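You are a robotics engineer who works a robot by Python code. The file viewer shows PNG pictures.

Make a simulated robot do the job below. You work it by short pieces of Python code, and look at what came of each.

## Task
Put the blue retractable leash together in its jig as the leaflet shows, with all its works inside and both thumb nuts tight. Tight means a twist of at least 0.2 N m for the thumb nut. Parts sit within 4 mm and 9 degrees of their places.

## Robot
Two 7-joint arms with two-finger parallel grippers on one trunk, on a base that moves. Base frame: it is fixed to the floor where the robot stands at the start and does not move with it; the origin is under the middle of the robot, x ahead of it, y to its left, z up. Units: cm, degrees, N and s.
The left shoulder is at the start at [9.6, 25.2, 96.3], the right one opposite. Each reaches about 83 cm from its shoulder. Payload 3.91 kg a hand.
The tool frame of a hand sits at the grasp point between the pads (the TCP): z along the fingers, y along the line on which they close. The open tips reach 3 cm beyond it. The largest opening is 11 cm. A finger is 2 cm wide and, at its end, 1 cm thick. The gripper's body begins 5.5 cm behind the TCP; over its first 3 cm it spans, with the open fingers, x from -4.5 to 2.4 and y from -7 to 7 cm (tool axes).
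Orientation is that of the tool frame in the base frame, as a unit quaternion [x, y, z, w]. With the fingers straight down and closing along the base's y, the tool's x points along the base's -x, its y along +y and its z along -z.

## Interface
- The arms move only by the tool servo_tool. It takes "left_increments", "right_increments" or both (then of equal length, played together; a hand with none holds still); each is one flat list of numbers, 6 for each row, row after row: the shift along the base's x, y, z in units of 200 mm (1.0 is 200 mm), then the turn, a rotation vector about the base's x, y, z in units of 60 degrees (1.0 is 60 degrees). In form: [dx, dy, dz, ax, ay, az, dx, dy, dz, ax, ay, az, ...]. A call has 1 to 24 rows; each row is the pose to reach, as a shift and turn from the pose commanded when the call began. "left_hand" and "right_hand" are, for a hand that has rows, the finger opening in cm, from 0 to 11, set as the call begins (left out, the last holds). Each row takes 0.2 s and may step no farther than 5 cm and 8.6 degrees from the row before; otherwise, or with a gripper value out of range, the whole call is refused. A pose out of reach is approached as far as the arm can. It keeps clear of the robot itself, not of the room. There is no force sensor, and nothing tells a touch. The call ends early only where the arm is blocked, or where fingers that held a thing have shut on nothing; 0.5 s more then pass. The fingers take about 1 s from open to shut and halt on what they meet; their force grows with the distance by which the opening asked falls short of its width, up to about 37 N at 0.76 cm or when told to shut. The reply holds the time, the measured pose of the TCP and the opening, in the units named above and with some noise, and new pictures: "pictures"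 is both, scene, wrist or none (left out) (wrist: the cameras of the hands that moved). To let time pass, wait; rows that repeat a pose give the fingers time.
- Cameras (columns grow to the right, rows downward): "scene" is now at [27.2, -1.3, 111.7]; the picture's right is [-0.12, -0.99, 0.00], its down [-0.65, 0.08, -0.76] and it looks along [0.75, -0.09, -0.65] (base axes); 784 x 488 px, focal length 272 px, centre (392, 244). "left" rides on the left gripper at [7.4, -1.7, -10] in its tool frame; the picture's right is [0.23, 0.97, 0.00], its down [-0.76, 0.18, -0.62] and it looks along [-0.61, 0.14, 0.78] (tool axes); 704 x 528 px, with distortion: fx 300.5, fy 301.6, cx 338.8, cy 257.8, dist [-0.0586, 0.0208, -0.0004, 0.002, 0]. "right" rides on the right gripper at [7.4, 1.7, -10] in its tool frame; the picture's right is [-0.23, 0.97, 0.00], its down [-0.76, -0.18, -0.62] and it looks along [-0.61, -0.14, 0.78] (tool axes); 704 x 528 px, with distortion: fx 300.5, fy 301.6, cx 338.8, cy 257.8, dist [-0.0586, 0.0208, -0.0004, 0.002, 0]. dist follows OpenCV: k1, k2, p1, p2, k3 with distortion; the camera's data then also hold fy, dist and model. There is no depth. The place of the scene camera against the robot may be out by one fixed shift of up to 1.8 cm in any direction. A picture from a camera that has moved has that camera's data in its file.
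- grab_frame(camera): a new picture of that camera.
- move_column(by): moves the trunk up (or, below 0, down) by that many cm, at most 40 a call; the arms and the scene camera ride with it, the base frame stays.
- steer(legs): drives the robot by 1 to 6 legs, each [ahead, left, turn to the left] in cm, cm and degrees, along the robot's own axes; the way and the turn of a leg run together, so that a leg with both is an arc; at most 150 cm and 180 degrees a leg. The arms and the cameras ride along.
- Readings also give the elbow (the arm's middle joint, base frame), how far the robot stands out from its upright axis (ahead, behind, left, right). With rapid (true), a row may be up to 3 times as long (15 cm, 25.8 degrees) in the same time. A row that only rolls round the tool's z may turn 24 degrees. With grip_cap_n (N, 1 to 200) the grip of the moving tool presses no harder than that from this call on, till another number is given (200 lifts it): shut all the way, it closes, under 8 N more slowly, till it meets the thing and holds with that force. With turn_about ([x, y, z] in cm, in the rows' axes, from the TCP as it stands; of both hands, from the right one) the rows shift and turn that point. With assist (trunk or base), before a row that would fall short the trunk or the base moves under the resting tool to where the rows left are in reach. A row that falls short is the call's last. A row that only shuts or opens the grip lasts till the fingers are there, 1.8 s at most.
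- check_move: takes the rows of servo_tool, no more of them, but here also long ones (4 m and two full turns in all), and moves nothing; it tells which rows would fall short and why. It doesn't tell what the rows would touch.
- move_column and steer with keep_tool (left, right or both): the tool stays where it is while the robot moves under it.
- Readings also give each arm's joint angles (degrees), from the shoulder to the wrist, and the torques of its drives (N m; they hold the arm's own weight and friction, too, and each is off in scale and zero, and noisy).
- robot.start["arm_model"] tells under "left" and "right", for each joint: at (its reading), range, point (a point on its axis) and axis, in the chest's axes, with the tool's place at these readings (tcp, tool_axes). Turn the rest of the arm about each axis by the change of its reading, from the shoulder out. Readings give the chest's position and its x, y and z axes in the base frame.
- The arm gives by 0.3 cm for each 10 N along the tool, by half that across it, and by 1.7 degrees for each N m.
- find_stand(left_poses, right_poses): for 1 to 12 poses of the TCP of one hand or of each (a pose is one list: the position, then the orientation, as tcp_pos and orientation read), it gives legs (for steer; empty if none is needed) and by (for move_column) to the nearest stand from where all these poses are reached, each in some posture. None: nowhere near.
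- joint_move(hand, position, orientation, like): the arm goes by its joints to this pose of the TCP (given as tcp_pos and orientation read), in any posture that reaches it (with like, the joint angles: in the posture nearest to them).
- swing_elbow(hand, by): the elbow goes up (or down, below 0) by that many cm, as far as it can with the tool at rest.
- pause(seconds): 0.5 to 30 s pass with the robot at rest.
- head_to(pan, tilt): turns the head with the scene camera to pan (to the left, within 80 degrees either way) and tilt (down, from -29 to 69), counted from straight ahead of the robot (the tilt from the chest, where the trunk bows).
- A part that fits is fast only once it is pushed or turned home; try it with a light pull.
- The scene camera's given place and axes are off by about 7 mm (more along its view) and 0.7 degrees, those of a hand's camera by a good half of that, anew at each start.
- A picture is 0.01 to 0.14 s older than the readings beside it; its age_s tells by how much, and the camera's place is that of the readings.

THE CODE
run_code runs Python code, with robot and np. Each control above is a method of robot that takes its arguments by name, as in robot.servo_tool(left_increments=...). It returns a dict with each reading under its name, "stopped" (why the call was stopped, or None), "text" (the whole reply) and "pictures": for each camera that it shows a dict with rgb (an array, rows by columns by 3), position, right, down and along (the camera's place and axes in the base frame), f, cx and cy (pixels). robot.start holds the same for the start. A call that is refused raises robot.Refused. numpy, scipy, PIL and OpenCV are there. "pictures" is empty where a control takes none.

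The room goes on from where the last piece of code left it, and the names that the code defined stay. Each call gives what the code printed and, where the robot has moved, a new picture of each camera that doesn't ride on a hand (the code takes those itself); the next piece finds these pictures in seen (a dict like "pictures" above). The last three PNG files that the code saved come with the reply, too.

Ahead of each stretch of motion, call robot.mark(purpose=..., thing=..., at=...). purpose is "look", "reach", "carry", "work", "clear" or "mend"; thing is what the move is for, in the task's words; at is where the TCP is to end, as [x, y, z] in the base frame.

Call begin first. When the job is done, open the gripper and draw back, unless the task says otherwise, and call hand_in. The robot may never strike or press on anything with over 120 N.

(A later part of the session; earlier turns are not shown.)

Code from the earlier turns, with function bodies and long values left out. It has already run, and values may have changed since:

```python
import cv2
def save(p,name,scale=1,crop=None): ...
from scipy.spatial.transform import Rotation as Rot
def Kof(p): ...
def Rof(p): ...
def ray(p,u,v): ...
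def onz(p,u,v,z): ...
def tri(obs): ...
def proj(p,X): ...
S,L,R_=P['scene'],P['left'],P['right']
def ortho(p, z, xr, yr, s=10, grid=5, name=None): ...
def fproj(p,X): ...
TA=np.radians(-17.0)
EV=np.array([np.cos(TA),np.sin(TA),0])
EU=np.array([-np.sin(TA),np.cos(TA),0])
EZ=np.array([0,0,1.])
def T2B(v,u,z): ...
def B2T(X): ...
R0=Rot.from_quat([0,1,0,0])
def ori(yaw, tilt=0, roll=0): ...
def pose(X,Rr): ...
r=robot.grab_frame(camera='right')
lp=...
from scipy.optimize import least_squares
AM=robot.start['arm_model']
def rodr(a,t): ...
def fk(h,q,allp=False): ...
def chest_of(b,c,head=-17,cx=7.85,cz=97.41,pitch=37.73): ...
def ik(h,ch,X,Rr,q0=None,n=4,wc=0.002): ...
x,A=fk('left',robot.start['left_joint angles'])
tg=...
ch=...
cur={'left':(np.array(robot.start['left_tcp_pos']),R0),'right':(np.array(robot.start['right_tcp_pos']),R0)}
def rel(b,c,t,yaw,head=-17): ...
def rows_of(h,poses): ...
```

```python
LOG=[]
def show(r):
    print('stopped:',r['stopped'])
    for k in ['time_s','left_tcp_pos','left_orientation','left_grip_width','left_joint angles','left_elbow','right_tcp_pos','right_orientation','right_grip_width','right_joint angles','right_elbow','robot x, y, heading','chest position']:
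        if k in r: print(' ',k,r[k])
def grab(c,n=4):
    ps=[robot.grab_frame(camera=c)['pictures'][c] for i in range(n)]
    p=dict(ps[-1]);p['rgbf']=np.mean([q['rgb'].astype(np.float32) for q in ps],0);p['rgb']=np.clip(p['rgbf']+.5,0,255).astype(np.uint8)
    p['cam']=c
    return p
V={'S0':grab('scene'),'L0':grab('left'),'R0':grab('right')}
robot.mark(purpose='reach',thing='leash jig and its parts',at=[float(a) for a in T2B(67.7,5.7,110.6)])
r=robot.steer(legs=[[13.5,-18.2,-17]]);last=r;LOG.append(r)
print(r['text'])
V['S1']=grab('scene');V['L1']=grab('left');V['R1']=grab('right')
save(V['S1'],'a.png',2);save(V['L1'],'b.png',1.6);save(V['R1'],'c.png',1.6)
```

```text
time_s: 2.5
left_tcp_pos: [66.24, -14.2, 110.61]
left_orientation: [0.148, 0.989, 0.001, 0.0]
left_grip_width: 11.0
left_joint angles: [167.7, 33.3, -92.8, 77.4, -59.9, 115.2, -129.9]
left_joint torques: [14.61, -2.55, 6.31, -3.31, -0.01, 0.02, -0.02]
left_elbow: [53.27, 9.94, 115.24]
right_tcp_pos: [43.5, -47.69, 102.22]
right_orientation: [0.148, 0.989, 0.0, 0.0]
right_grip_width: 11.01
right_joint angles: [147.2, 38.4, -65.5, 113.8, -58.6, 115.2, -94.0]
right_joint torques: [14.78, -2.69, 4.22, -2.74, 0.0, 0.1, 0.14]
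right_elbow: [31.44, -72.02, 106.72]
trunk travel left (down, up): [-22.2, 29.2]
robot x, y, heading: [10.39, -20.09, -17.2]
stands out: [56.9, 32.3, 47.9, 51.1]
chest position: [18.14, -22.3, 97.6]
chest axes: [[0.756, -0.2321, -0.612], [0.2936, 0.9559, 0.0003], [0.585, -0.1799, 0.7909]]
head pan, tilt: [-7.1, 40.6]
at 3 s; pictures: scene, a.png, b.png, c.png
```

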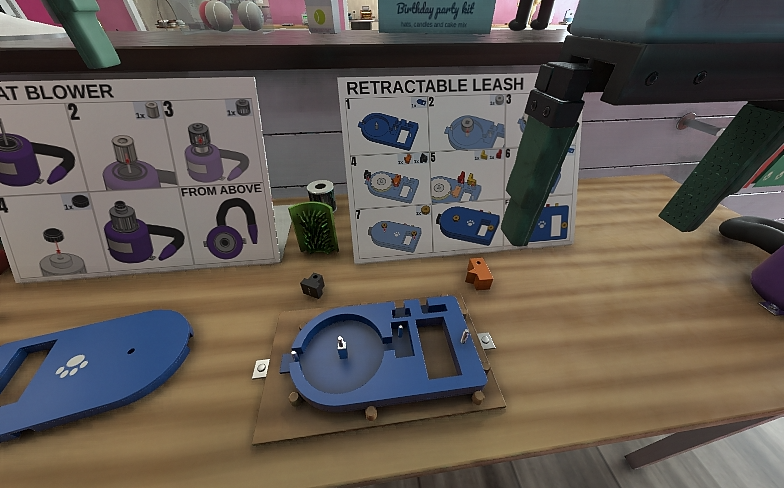

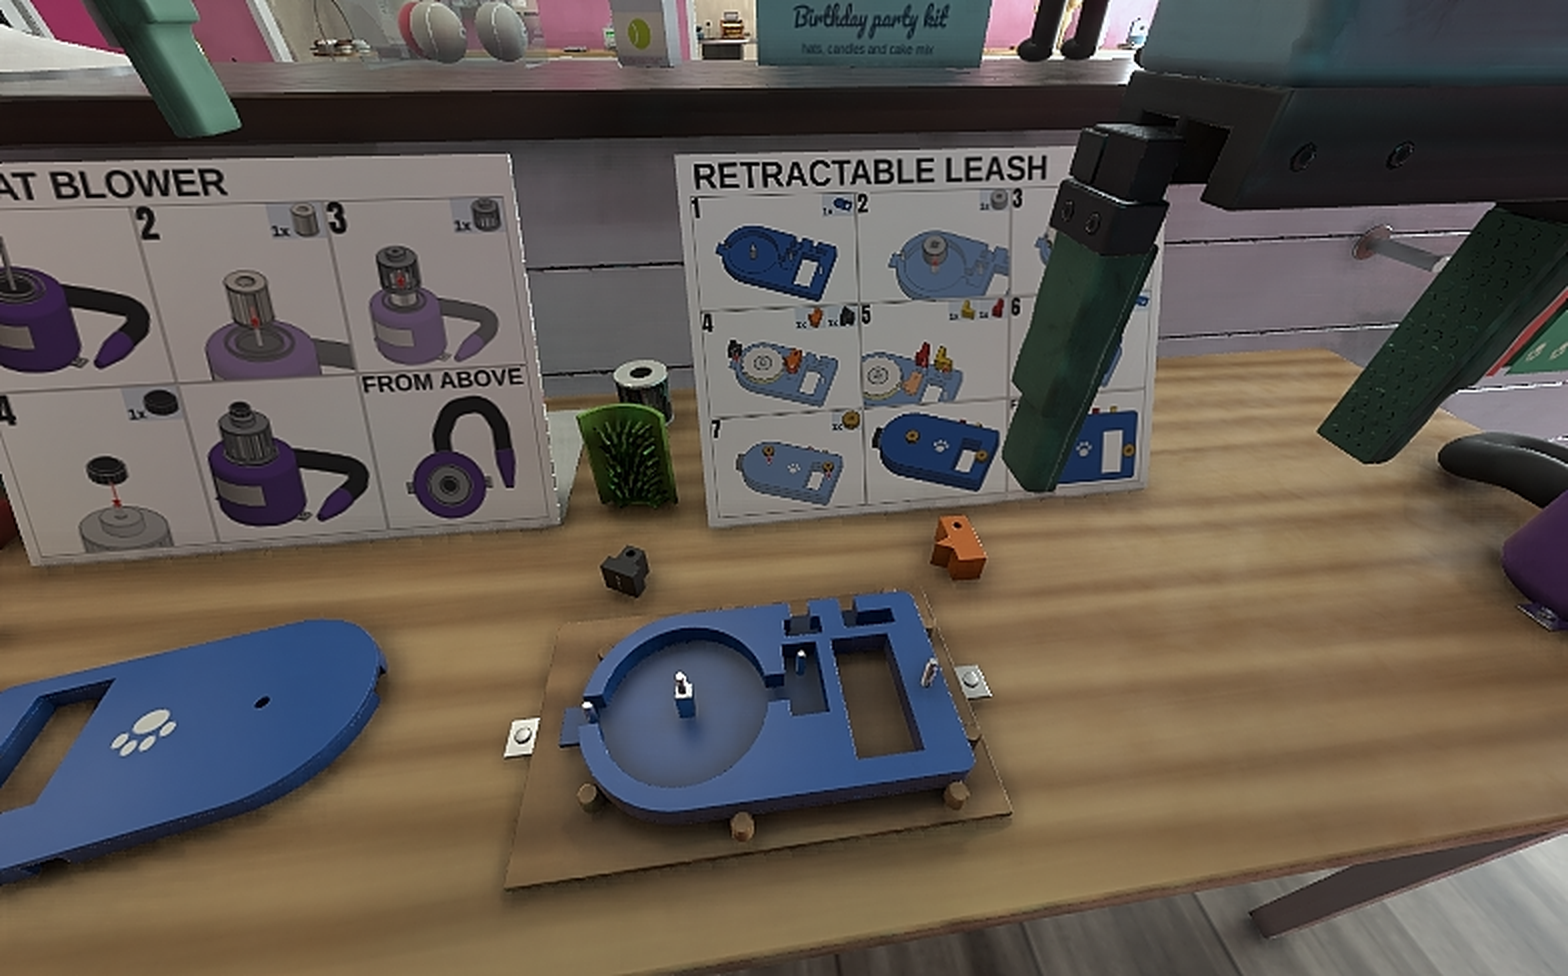

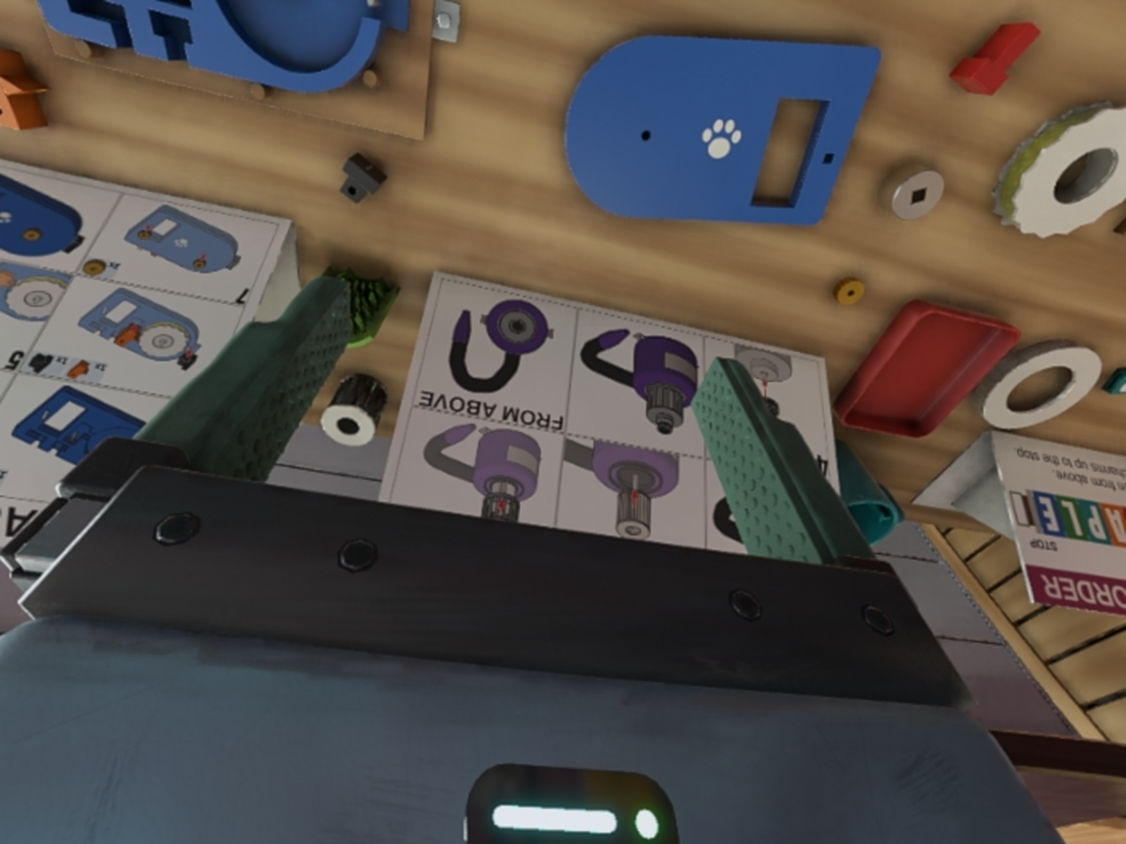

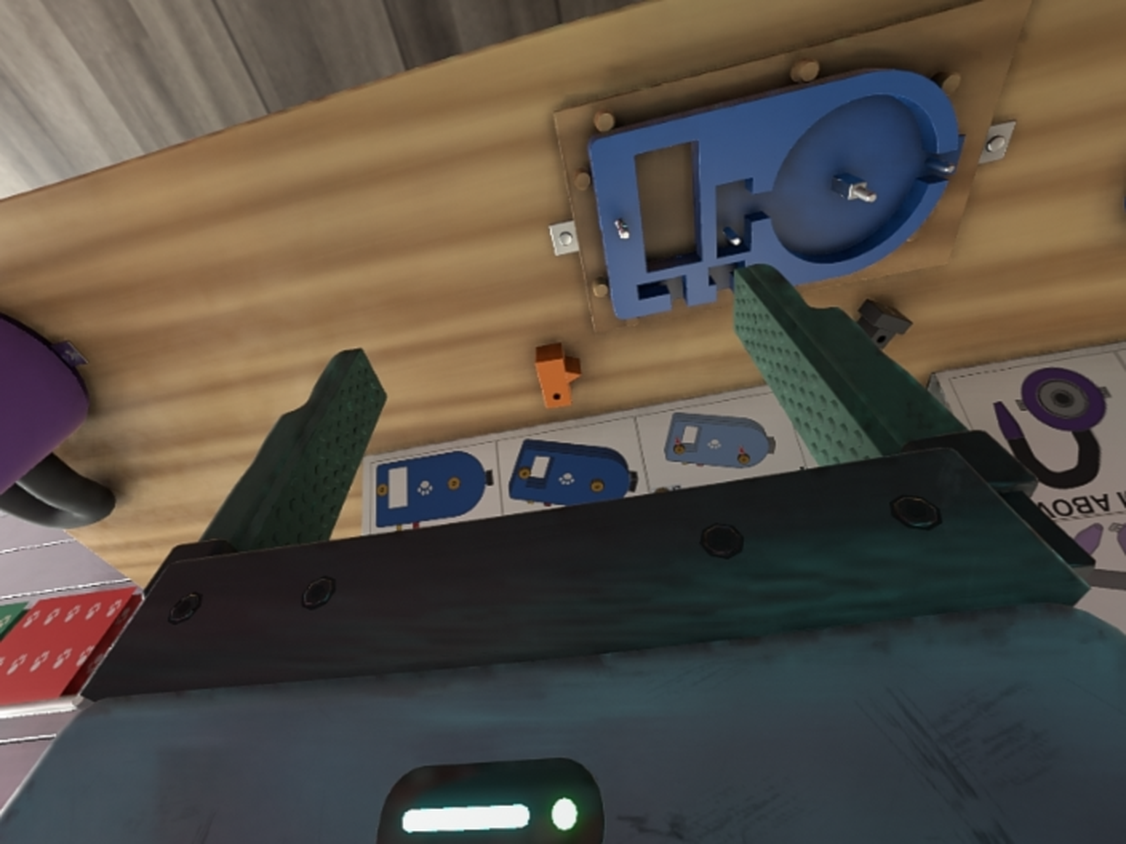

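```python
np.set_printoptions(precision=3,suppress=True)
for k,rr in [('0',robot.start),('1',last)]:
    a,b=V['L'+k],V['R'+k]
    print(Rof(a).T@(b['position']-a['position']),Rot.from_matrix(Rof(a).T@Rof(b)).as_rotvec(degrees=True))
    for h,p in [('left',a),('right',b)]:
        Rt=Rot.from_quat(rr[h+'_orientation']).as_matrix()
        print(h,Rt.T@(p['position']-rr[h+'_tcp_pos']),(Rt.T@Rof(p)).T.ravel())
save(V['S1'],'a.png',5.5,(330,65,590,275))
save(V['S1'],'b.png',5.5,(245,250,515,450))
save(V['R1'],'c.png',4.5,(325,20,645,270))
```

```text
[-31.547 -20.528  -5.651] [ -0.065 -16.306  20.49 ]
left [  7.3    -1.63  -10.007] [ 0.226  0.974 -0.003 -0.762  0.175 -0.623 -0.607  0.143  0.782]
right [ 7.506  1.825 -9.98 ] [-0.229  0.973 -0.001 -0.761 -0.18  -0.623 -0.607 -0.142  0.782]
[-31.368 -20.478  -5.615] [  0.097 -16.332  20.627]
left [ 7.286 -1.812 -9.971] [ 0.226  0.974  0.003 -0.761  0.178 -0.624 -0.608  0.138  0.782]
right [  7.267   1.875 -10.02 ] [-0.229  0.973 -0.    -0.762 -0.18  -0.623 -0.606 -0.143  0.783]
at 3 s; pictures: a.png, b.png, c.png
```

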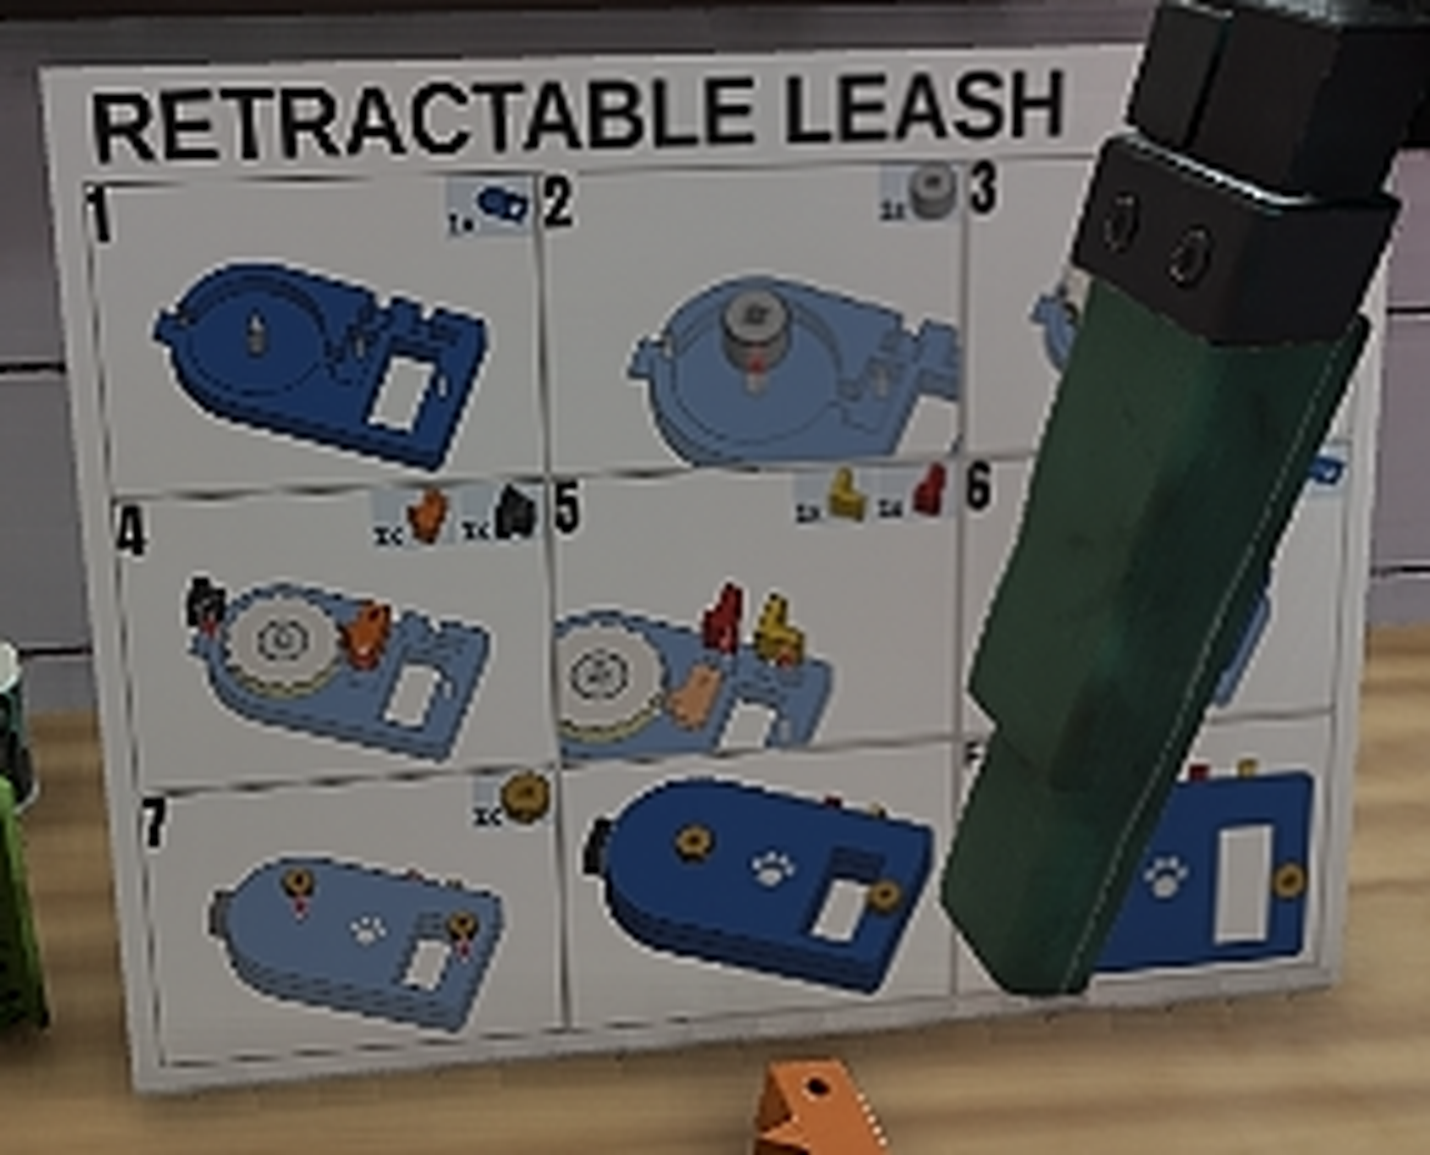

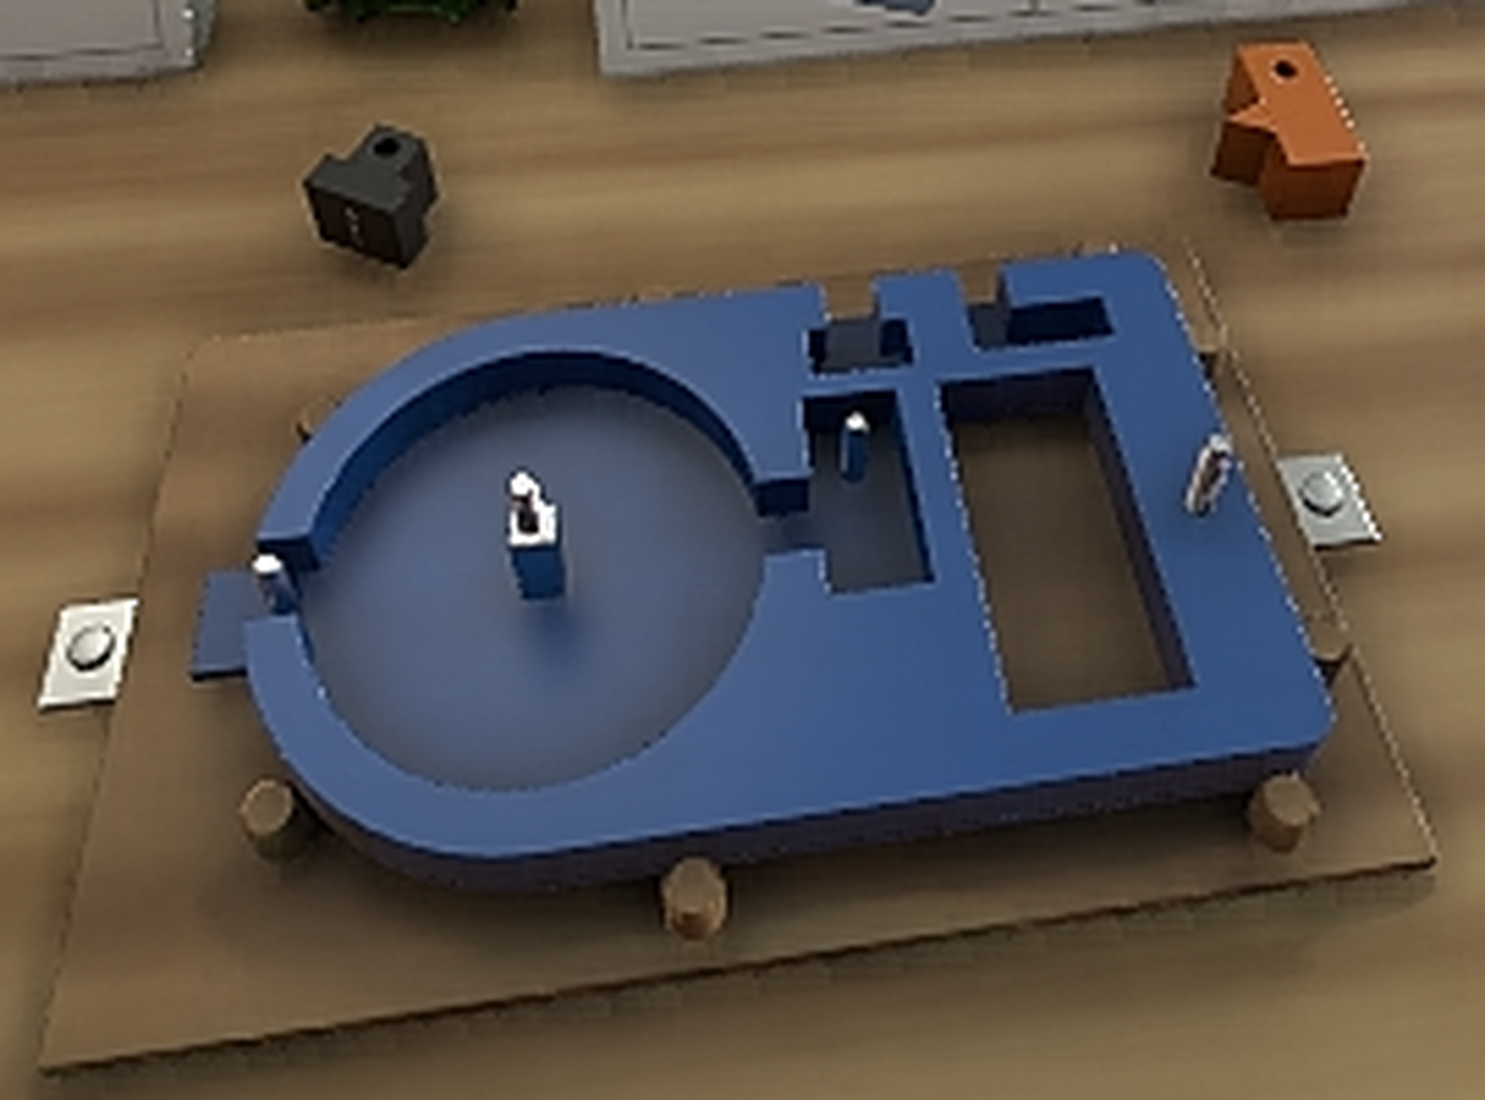

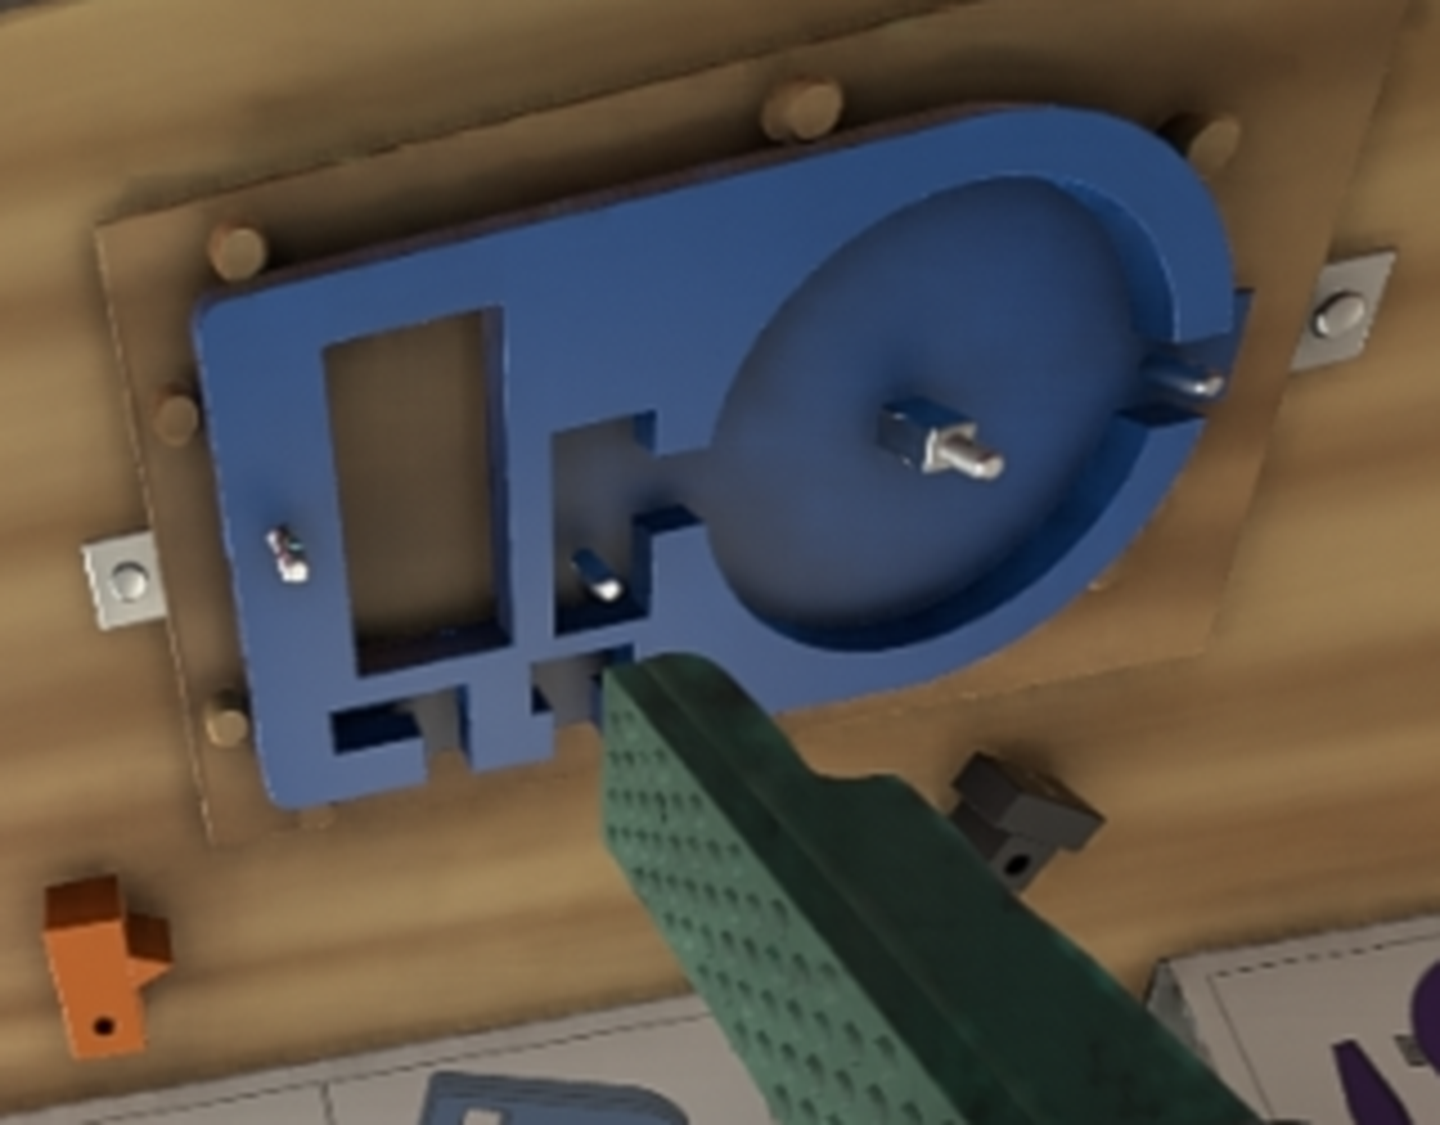

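```python
from scipy.spatial.transform import Slerp
from scipy.ndimage import gaussian_filter1d
MN={'left':np.array([7.4,-1.7,-10.]),'right':np.array([7.4,1.7,-10.])}
def _orth(M):
    U,_,Vt=np.linalg.svd(M);return U@Vt
MR={'left':_orth(np.array([[.2265,.974,0],[-.7617,.1772,-.6232],[-.607,.1412,.782]]).T),'right':_orth(np.array([[-.2265,.974,0],[-.7617,-.1772,-.6232],[-.607,-.1412,.782]]).T)}
def tool_from_cam(p,h):
    Rt=Rof(p)@MR[h].T;return p['position']-Rt@MN[h],Rot.from_matrix(Rt)
def resync(r,pl=None,pr=None):
    for h,p in [('left',pl),('right',pr)]:
        X=np.array(r[h+'_tcp_pos']);Rr=Rot.from_quat(r[h+'_orientation'])
        if p is not None:
            X2,R2=tool_from_cam(p,h);X=(X+X2)/2;Rr=Rot.concatenate([Rr,R2]).mean()
        cur[h]=(X,Rr)
resync(last,V['L1'],V['R1'])
def plan(h,wps,vs=4.2,vr=7.6,blend=0.08):
    Ps=[cur[h]]+[(np.array(X,float),Rr) for X,Rr in wps]
    d=[max(np.linalg.norm(b[0]-a[0])/vs,np.degrees((b[1]*a[1].inv()).magnitude())/vr,1e-4) for a,b in zip(Ps,Ps[1:])]
    s=np.r_[0,np.cumsum(d)];tot=s[-1];s/=tot;s[-1]=1
    g=np.linspace(0,1,401)
    X=np.stack([np.interp(g,s,[p[0][i] for p in Ps]) for i in range(3)],1)
    Q=Slerp(s,Rot.concatenate([p[1] for p in Ps]))(g).as_quat()
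    for i in range(1,len(Q)):
        if Q[i]@Q[i-1]<0:Q[i]*=-1
    A=np.c_[X,Q]
    if len(Ps)>2 and blend>0:
        E=np.r_[2*A[0]-A[:0:-1],A,2*A[-1]-A[-2::-1]]
        A=gaussian_filter1d(E,min(400*blend,400*0.45/tot),axis=0)[400:801]
    return g,A,tot
def prof(n):
    w=np.minimum(np.minimum(np.arange(n)+.7,n-np.arange(n)-.5)/2.5,1);return np.cumsum(w)/w.sum(),w.max()/w.sum()
def mkrows(h,pl,n):
    g,A,tot=pl;ts,_=prof(n)
    B=np.stack([np.interp(ts,g,A[:,i]) for i in range(7)],1)
    return [(b[:3],Rot.from_quat(b[3:])) for b in B]
def go(left=None,right=None,lh=None,rh=None,vs=4.2,vr=7.6,n=None,check=False,quiet=False,**kw):
    global last
    pls={h:plan(h,w,vs,vr) for h,w in [('left',left),('right',right)] if w is not None}
    tot=max(p[2] for p in pls.values())
    if n is None:
        n=1
        while prof(n)[1]*tot>1.0:n+=1
    rows={h:mkrows(h,pl,n) for h,pl in pls.items()}
    if check:
        idx=np.unique(np.linspace(0,n-1,min(n,24)).round().astype(int))
        print(n,'rows:',robot.check_move(**{h+'_increments':rows_of(h,[rows[h][i] for i in idx]) for h in rows})['text']);return
    for i0 in range(0,n,24):
        a={h+'_increments':rows_of(h,rows[h][i0:i0+24]) for h in rows}
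        if lh is not None:a['left_hand']=lh
        if rh is not None:a['right_hand']=rh
        r=robot.servo_tool(**a,**kw);last=r
        for h in rows: cur[h]=rows[h][min(i0+24,n)-1]
        r['cmd']=dict(cur);LOG.append(r)
        if r['stopped']:
            print('STOPPED',r['stopped']);print(r['text']);break
    if not quiet:
        for h in rows: rep(h)
    return r
def rep(h,r=None):
    r=r or last
    X=np.array(r[h+'_tcp_pos']);e=(Rot.from_quat(r[h+'_orientation'])*cur[h][1].inv()).as_rotvec(degrees=True)
    print(h,'cmd',cur[h][0].round(2),'err',(X-cur[h][0]).round(2),e.round(2),'w',r[h+'_grip_width'],'q',r[h+'_joint angles'],'tau',r[h+'_joint torques'])
def mark(purpose,thing,at): robot.mark(purpose=purpose,thing=thing,at=[float(a) for a in at])
def snap(tag,cams='SLR',n=4):
    for c in cams:
        h={'S':'scene','L':'left','R':'right'}[c]
        p=grab(h,n);p['read']=last;p['cmd']=dict(cur);V[c+tag]=p
for k in 'SLR': V[k+'0']['read']=robot.start;V[k+'1']['read']=last
print('spring top',tri([(V['L0'],453/1.6-.2,352/1.6-.2),(V['L1'],920/1.6,196/1.6)]))
wl=[([69.3,16.5,90],ori(12))];wr=[(T2B(54,-41,92),ori(8))]
go(left=wl,right=wr,check=True)
```

```text
spring top (array([71.192, 17.034, 78.699]), [0.05, 0.05])
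12 rows: every row is in reach
at 3 s; pictures: scene
```

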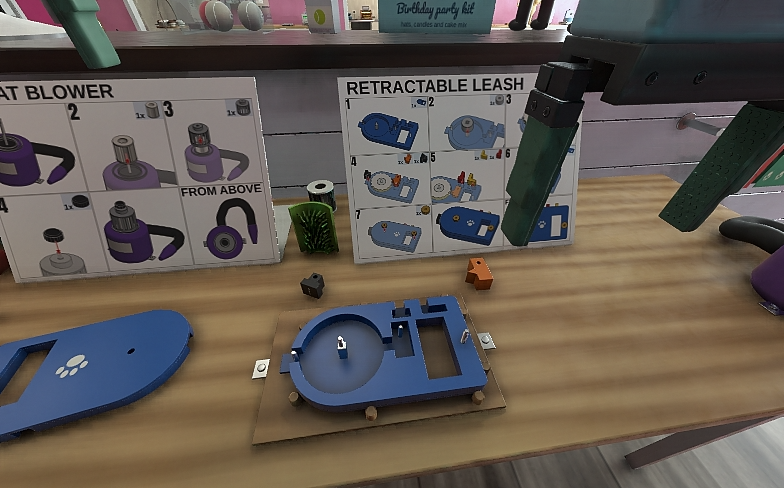

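```python
wl=[([70.3,16.8,88],ori(12))]
mark('reach','spring drum',wl[0][0])
go(left=wl,right=wr,lh=7.0)
snap('2')
save(V['S2'],'a.png',5.5,(330,65,590,275));save(V['L2'],'b.png',2);save(V['R2'],'c.png',2)
print(last['chest position'])
```

```text
left cmd [70.3 16.8 88. ] err [ 0.02 -0.03 -0.25] [-0.24  0.09 -0.07] w 6.99 q [153.0, 81.5, -100.7, 96.3, -84.4, 103.8, -135.9] tau [9.77, -6.4, 8.26, -0.42, -0.08, 0.02, -0.03]
right cmd [ 39.65 -55.    92.  ] err [ 0.06 -0.01 -0.08] [ 0.13 -0.22 -0.2 ] w 11.01 q [141.7, 60.4, -75.0, 130.9, -66.4, 105.2, -130.3] tau [12.5, -4.39, 4.44, -2.6, 0.06, 0.22, 0.2]
[18.12, -22.29, 97.65]
at 5 s; pictures: scene, a.png, b.png, c.png
```

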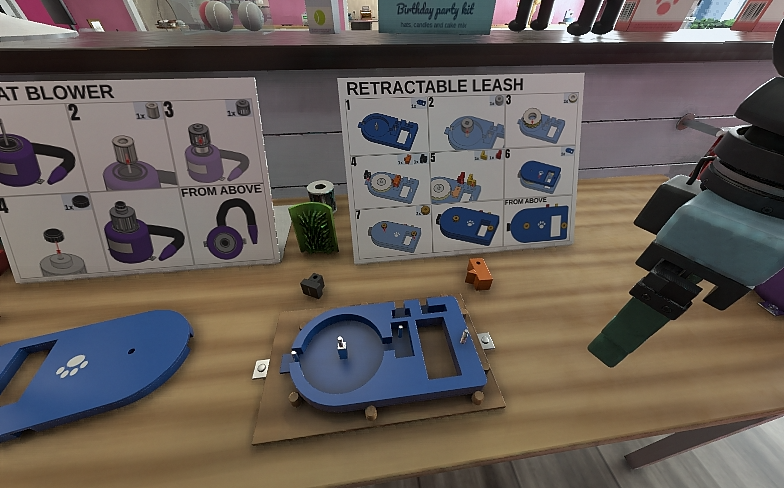

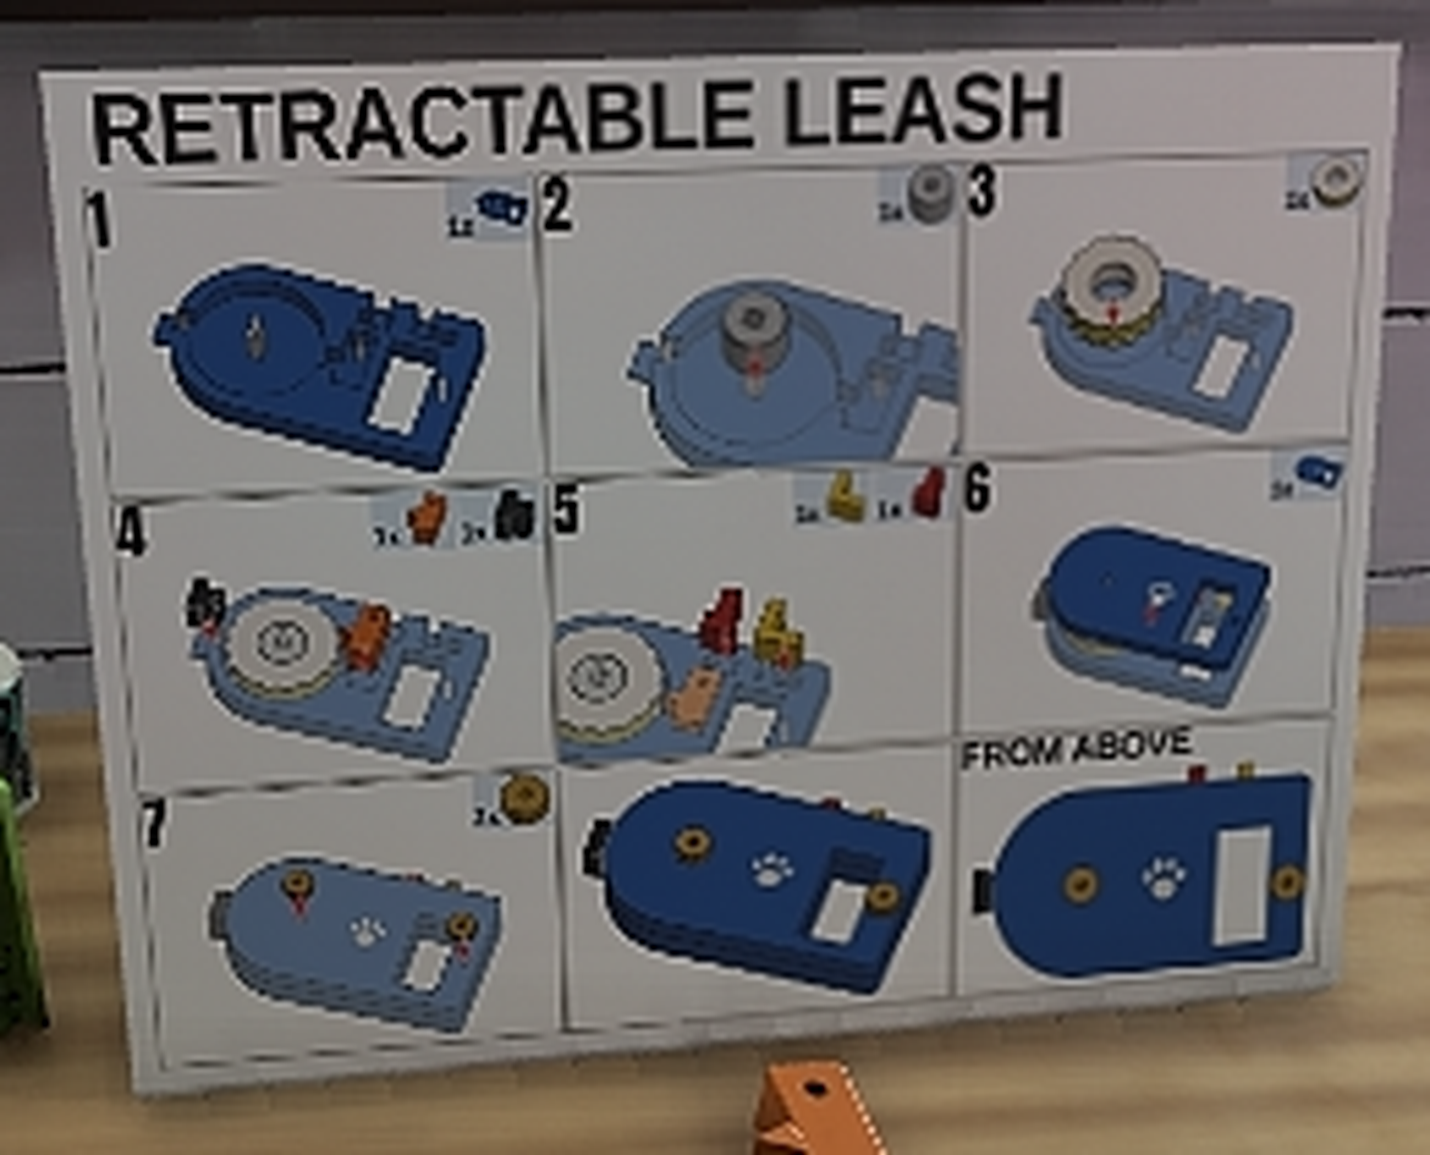

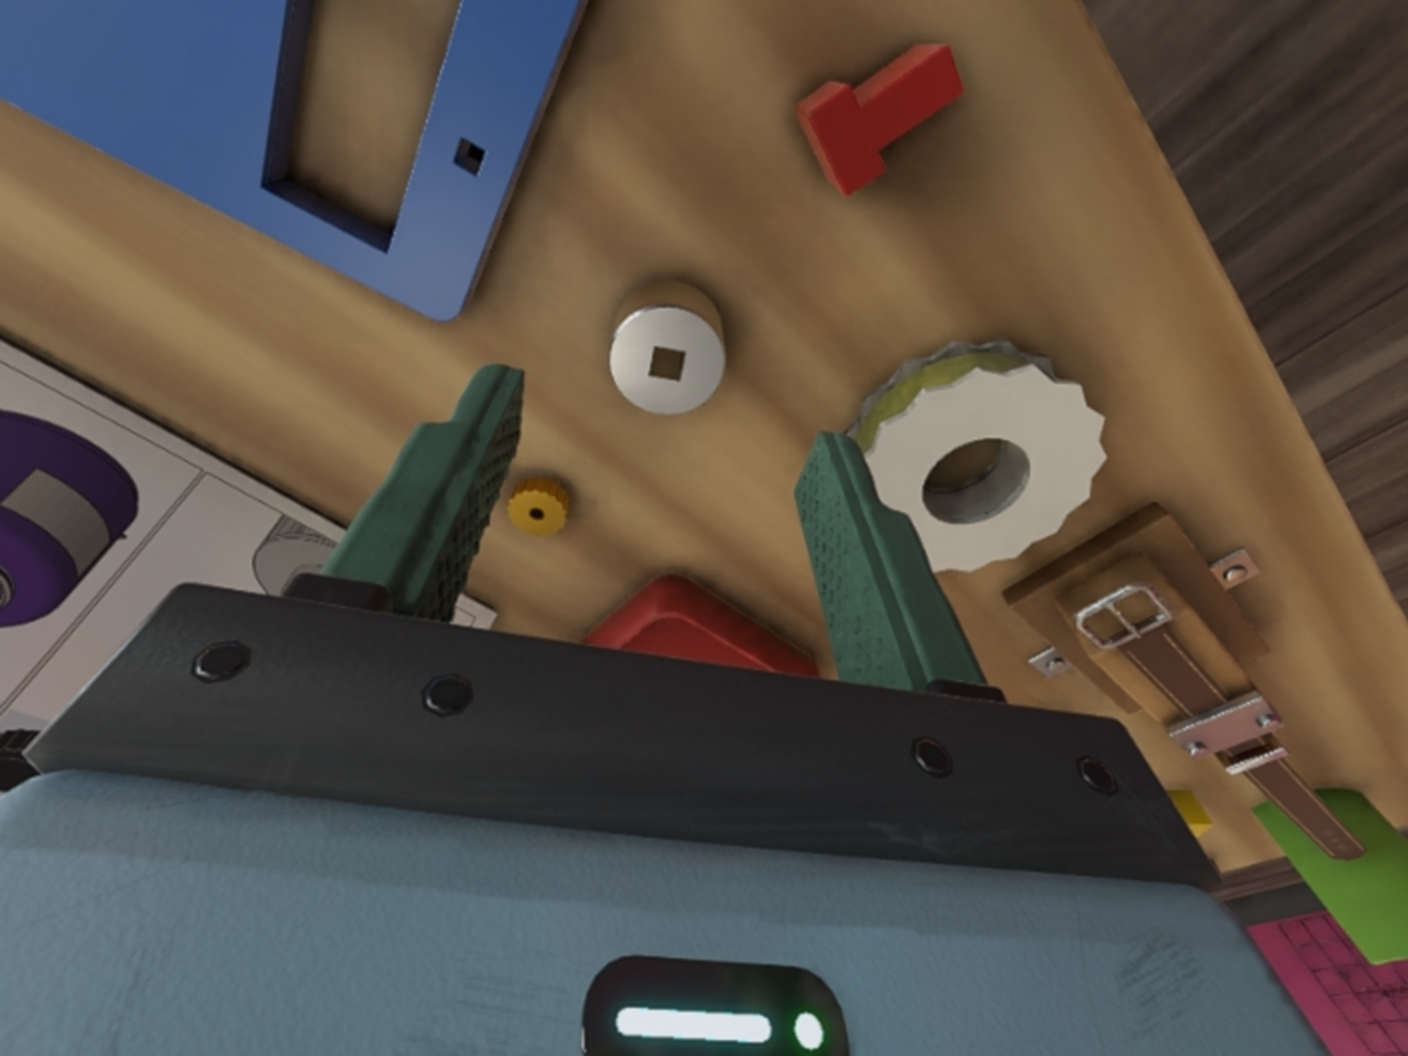

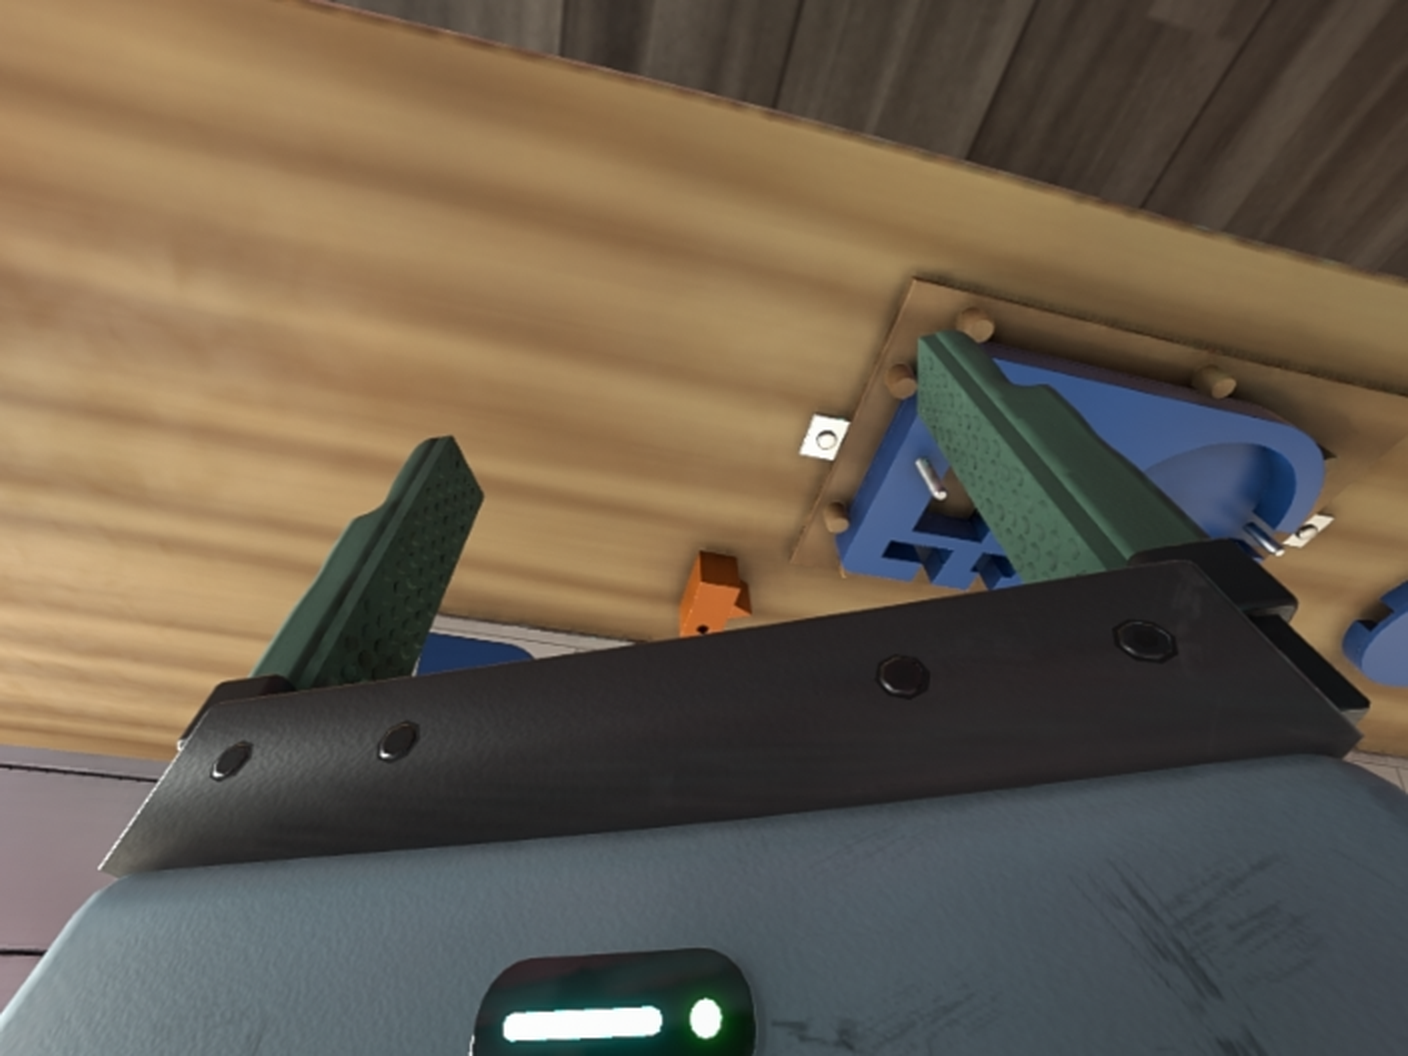

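```python
PAR={};PRI={}   # parameters and priors (mean, sigma)
def addp(n,v,sig=None):
    PAR[n]=np.atleast_1d(np.array(v,float)).copy()
    PRI[n]=(PAR[n].copy(),np.broadcast_to(np.array(sig if sig is not None else 100.,float),PAR[n].shape).copy())
addp('m_left',np.zeros(6),[.3]*3+[.4]*3);addp('m_right',np.zeros(6),[.3]*3+[.4]*3);addp('m_scene',np.zeros(6),[1.]*3+[.7]*3)
def rv(d): return cv2.Rodrigues(np.radians(np.array(d,float)))[0]
def regview(k):
    p=V[k];h=p['cam']
    if h=='scene': p['T0']=(np.array(p['position']),Rof(p));sg=[.08]*3+[.12]*3
    else:
        X2,R2=tool_from_cam(p,h);r=p['read']
        X=(np.array(r[h+'_tcp_pos'])+X2)/2;Rr=Rot.concatenate([Rot.from_quat(r[h+'_orientation']),R2]).mean()
        p['T0']=(X,Rr.as_matrix());sg=[.05]*3+[.08]*3;p['w']=r[h+'_grip_width']
    addp('v_'+k,np.zeros(6),sg)
def toolT(k):
    X,Rm=V[k]['T0'];d=PAR['v_'+k];return X+d[:3],rv(d[3:])@Rm
def camT(k):
    h=V[k]['cam'];X,Rm=toolT(k);m=PAR['m_'+h]
    if h=='scene': return X+Rm@m[:3],Rm@rv(m[3:])
    return X+Rm@(MN[h]+m[:3]),Rm@rv(m[3:])@MR[h]
def C(k):
    p=dict(V[k]);X,Rm=camT(k);p['position']=X;p['right'],p['down'],p['along']=Rm.T;return p
def pj(k,X):
    p=V[k];o,Rm=camT(k);Xc=(np.atleast_2d(X)-o)@Rm
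    z=np.maximum(Xc[:,2],1e-3);x=Xc[:,0]/z;y=Xc[:,1]/z
    k1,k2,p1,p2,k3=p.get('dist',np.zeros(5));r2=np.minimum(x*x+y*y,50);f=1+k1*r2+k2*r2**2
    xd=x*f+2*p1*x*y+p2*(r2+2*x*x);yd=y*f+p1*(r2+2*y*y)+2*p2*x*y
    return np.stack([p['f']*xd+p['cx'],p.get('fy',p['f'])*yd+p['cy']],-1)
for k in V: regview(k)
FAC={}  # name -> (param names, residual function)
def vdeps(k): return ['v_'+k,'m_'+V[k]['cam']]
def px(U,Vv,s=1,o=(0,0)): return np.array([o[0]+U/s-.5,o[1]+Vv/s-.5])
def addpt(name,obs,sig=.5):
    n='p_'+name
    if n not in PAR: addp(n,tri([(C(k),*uv) for k,uv in obs.items()])[0])
    for k,uv in obs.items():
        FAC[(name,k)]=([n]+vdeps(k),lambda k=k,uv=uv,n=n:(pj(k,PAR[n])[0]-uv)/sig)
def solve(free=None,it=6,verbose=True):
    global COV
    names=[n for n in PAR if free is None or n in free];off={};N=0
    for n in names: off[n]=N;N+=len(PAR[n])
    for _ in range(it):
        H=np.zeros((N,N));g=np.zeros(N);cost=0;cnt=0
        for n in names:
            i=np.arange(off[n],off[n]+len(PAR[n]));w=1/PRI[n][1]**2
            H[i,i]+=w;g[i]+=w*(PAR[n]-PRI[n][0])
        for key,fa in FAC.items():
            deps,f=fa[:2];wt=fa[2] if len(fa)>2 else 1.
            ds=[d for d in dict.fromkeys(deps) if d in off]
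            if not ds: continue
            r0=f();J=[];idx=[]
            if len(r0)==0: continue
            for d in ds:
                for j in range(len(PAR[d])):
                    PAR[d][j]+=1e-4;J.append((f()-r0)/1e-4);PAR[d][j]-=1e-4;idx.append(off[d]+j)
            J=np.array(J).T;w=wt/(1+(r0/1.5)**2)
            H[np.ix_(idx,idx)]+=J.T@(J*w[:,None]);g[idx]+=J.T@(w*r0);cost+=np.minimum(r0**2,9).sum();cnt+=len(r0)
        dx=-np.linalg.solve(H,g)
        for n in names: PAR[n]+=dx[off[n]:off[n]+len(PAR[n])]
        if abs(dx).max()<2e-3:break
    sd=np.sqrt(np.diag(np.linalg.inv(H)));COV={n:sd[off[n]:off[n]+len(PAR[n])] for n in names}
    if verbose: print('rms',round((cost/max(cnt,1))**.5,3),cnt)
def pp(*ns):
    for n in ns: print(n,PAR[n].round(3),'+-',COV.get(n,np.zeros(1)).round(3))
a2=lambda U,Vv:px(U,Vv,2);a16=lambda U,Vv:px(U,Vv,1.6);s1=lambda U,Vv:px(U,Vv,5.5,(245,250));r1=lambda U,Vv:px(U,Vv,4.5,(325,20))
addpt('lh1',{'S0':a2(780,484),'L0':a16(216,248),'R0':a16(716,431),'S1':a2(262,703),'L1':a16(646,135)})
addpt('lh2',{'S0':a2(619,481),'L0':a16(378,305),'L1':a16(828,158),'L2':a2(469,157)})
addpt('lA',{'S0':a2(680,455),'S1':a2(116,680),'L1':a16(751,206),'L2':a2(261,186)})
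addpt('lB',{'S0':a2(642,455),'L1':a16(795,208),'L2':a2(388,252),'L0':a16(360,335)})
addpt('lC',{'S0':a2(628,507),'L1':a16(830,101),'L0':a16(368,262)})
addpt('lD',{'S0':a2(672,507),'L1':a16(779,98),'L0':a16(325,251),'S1':a2(35,803)})
addpt('spr',{'S0':a2(536,456),'L0':a16(453,352),'L1':a16(920,196),'L2':a2(667,363.5)})
addpt('nut1',{'S0':a2(578,414),'L0':a16(428,410),'L1':a16(851,292),'L2':a2(537,513)})
addpt('scL',{'S0':a2(960,544),'R0':a16(547,380),'S1':a2(523,735),'L1':a16(444,20),'R1':a16(997,143)},.8)
addpt('scR',{'R0':a16(220,363),'S1':a2(973,678),'R1':a16(565,239),'R2':a2(827,440)},.8)
addpt('pawl',{'S0':px(643,787,5,(530,80)),'R0':a16(219,475),'S1':s1(1284,68),'R1':r1(104,1026),'R2':a2(702,629)})
addpt('blk',{'R0':a16(484,492),'S1':s1(386,147),'R1':r1(1017,863),'L1':a16(352,191)})
addpt('wFL',{'S1':s1(937,383),'R1':r1(512,646),'S0':a2(1216,532)})
addpt('wFR',{'S1':s1(1093,366),'R1':r1(357,677),'R2':a2(912,530),'S0':a2(1265,537)})
addpt('wNR',{'S1':s1(1197,686),'R1':r1(322,347),'R0':a16(251,330),'S0':a2(1318,614)})
addpt('wNL',{'S1':s1(1011,713),'R1':r1(503,303),'R0':a16(302,333)})
addpt('yFR',{'S1':s1(1103,295),'R1':r1(333,755),'R2':a2(881,556)})
addpt('yNR',{'S1':s1(1116,334),'R1':r1(329,712),'R2':a2(890,540)})
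addpt('tip1',{'S1':s1(522,478),'R1':r1(993,466),'S0':a2(1110,519),'R0':a16(423,406)},1)
addpt('jNR',{'S0':a2(1399,679),'R0':a16(198,277),'S1':s1(1436,858),'R1':r1(96,228),'R2':a2(913,279)},.8)
solve()
for n in PAR: pp(n)
for k,fa in FAC.items():
    if abs(fa[1]()).max()>1.8:print(k,fa[1]())
```

```text
rms 0.626 158
m_left [ 0.182  0.249  0.032  0.019 -0.285  0.377] +- [0.191 0.196 0.228 0.148 0.17  0.141]
m_right [-0.107 -0.132 -0.097  0.158 -0.275 -0.018] +- [0.18  0.163 0.227 0.17  0.251 0.143]
m_scene [-0.206  0.696  0.31  -0.411  0.505  0.067] +- [0.187 0.272 0.189 0.289 0.181 0.152]
v_S0 [-0.007  0.007 -0.003 -0.033  0.017  0.021] +- [0.072 0.073 0.074 0.1   0.104 0.096]
v_L0 [ 0.015 -0.004  0.013 -0.013 -0.025  0.007] +- [0.047 0.047 0.049 0.074 0.074 0.076]
v_R0 [-0.004  0.002  0.006 -0.003  0.005  0.026] +- [0.047 0.047 0.048 0.075 0.076 0.074]
v_S1 [ 0.004 -0.007 -0.002  0.024 -0.012 -0.034] +- [0.073 0.073 0.074 0.1   0.106 0.096]
v_L1 [-0.004  0.008 -0.011  0.007  0.003 -0.017] +- [0.047 0.047 0.048 0.075 0.076 0.076]
v_R1 [ 0.007  0.002 -0.007 -0.002 -0.012 -0.012] +- [0.045 0.045 0.047 0.075 0.074 0.074]
v_S2 [0. 0. 0. 0. 0. 0.] +- [0.08 0.08 0.08 0.12 0.12 0.12]
v_L2 [-0.014  0.002 -0.002  0.003  0.006 -0.008] +- [0.048 0.047 0.047 0.079 0.079 0.077]
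v_R2 [ 0.002 -0.009  0.004 -0.003 -0.002 -0.012] +- [0.047 0.047 0.047 0.079 0.077 0.078]
p_lh1 [65.517 -5.865 77.786] +- [0.189 0.177 0.245]
p_lh2 [68.203  9.158 77.635] +- [0.193 0.181 0.255]
p_lA [71.574  3.403 77.639] +- [0.197 0.182 0.246]
p_lB [71.979  7.338 77.641] +- [0.201 0.185 0.256]
p_lC [64.052  8.067 77.801] +- [0.192 0.186 0.259]
p_lD [63.659  4.156 77.786] +- [0.189 0.182 0.248]
p_spr [71.196 16.969 78.993] +- [0.209 0.194 0.271]
p_nut1 [80.391 14.863 77.559] +- [0.241 0.202 0.278]
p_scL [ 57.058 -20.51   76.71 ] +- [0.17  0.171 0.246]
p_scR [ 48.311 -48.681  76.963] +- [0.16  0.16  0.276]
p_pawl [ 59.317 -55.571  78.946] +- [0.174 0.166 0.264]
p_blk [ 67.508 -29.989  78.841] +- [0.191 0.178 0.252]
p_wFL [ 53.894 -40.704  79.044] +- [0.167 0.164 0.263]
p_wFR [ 52.8   -44.459  78.902] +- [0.152 0.158 0.246]
p_wNR [ 45.209 -42.124  78.985] +- [0.148 0.155 0.254]
p_wNL [ 46.389 -38.283  78.896] +- [0.15  0.156 0.257]
p_yFR [ 54.48  -45.848  78.947] +- [0.162 0.16  0.261]
p_yNR [ 53.343 -45.493  78.94 ] +- [0.158 0.159 0.258]
p_tip1 [ 54.006 -30.368  81.479] +- [0.174 0.168 0.259]
p_jNR [ 40.869 -45.48   76.787] +- [0.146 0.155 0.263]
('blk', 'R0') [-4.679 -0.569]
('wFL', 'S0') [-1.312 -2.441]
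('wNR', 'S0') [2.266 0.46 ]
at 5 s; pictures: none, as the robot has not moved
```

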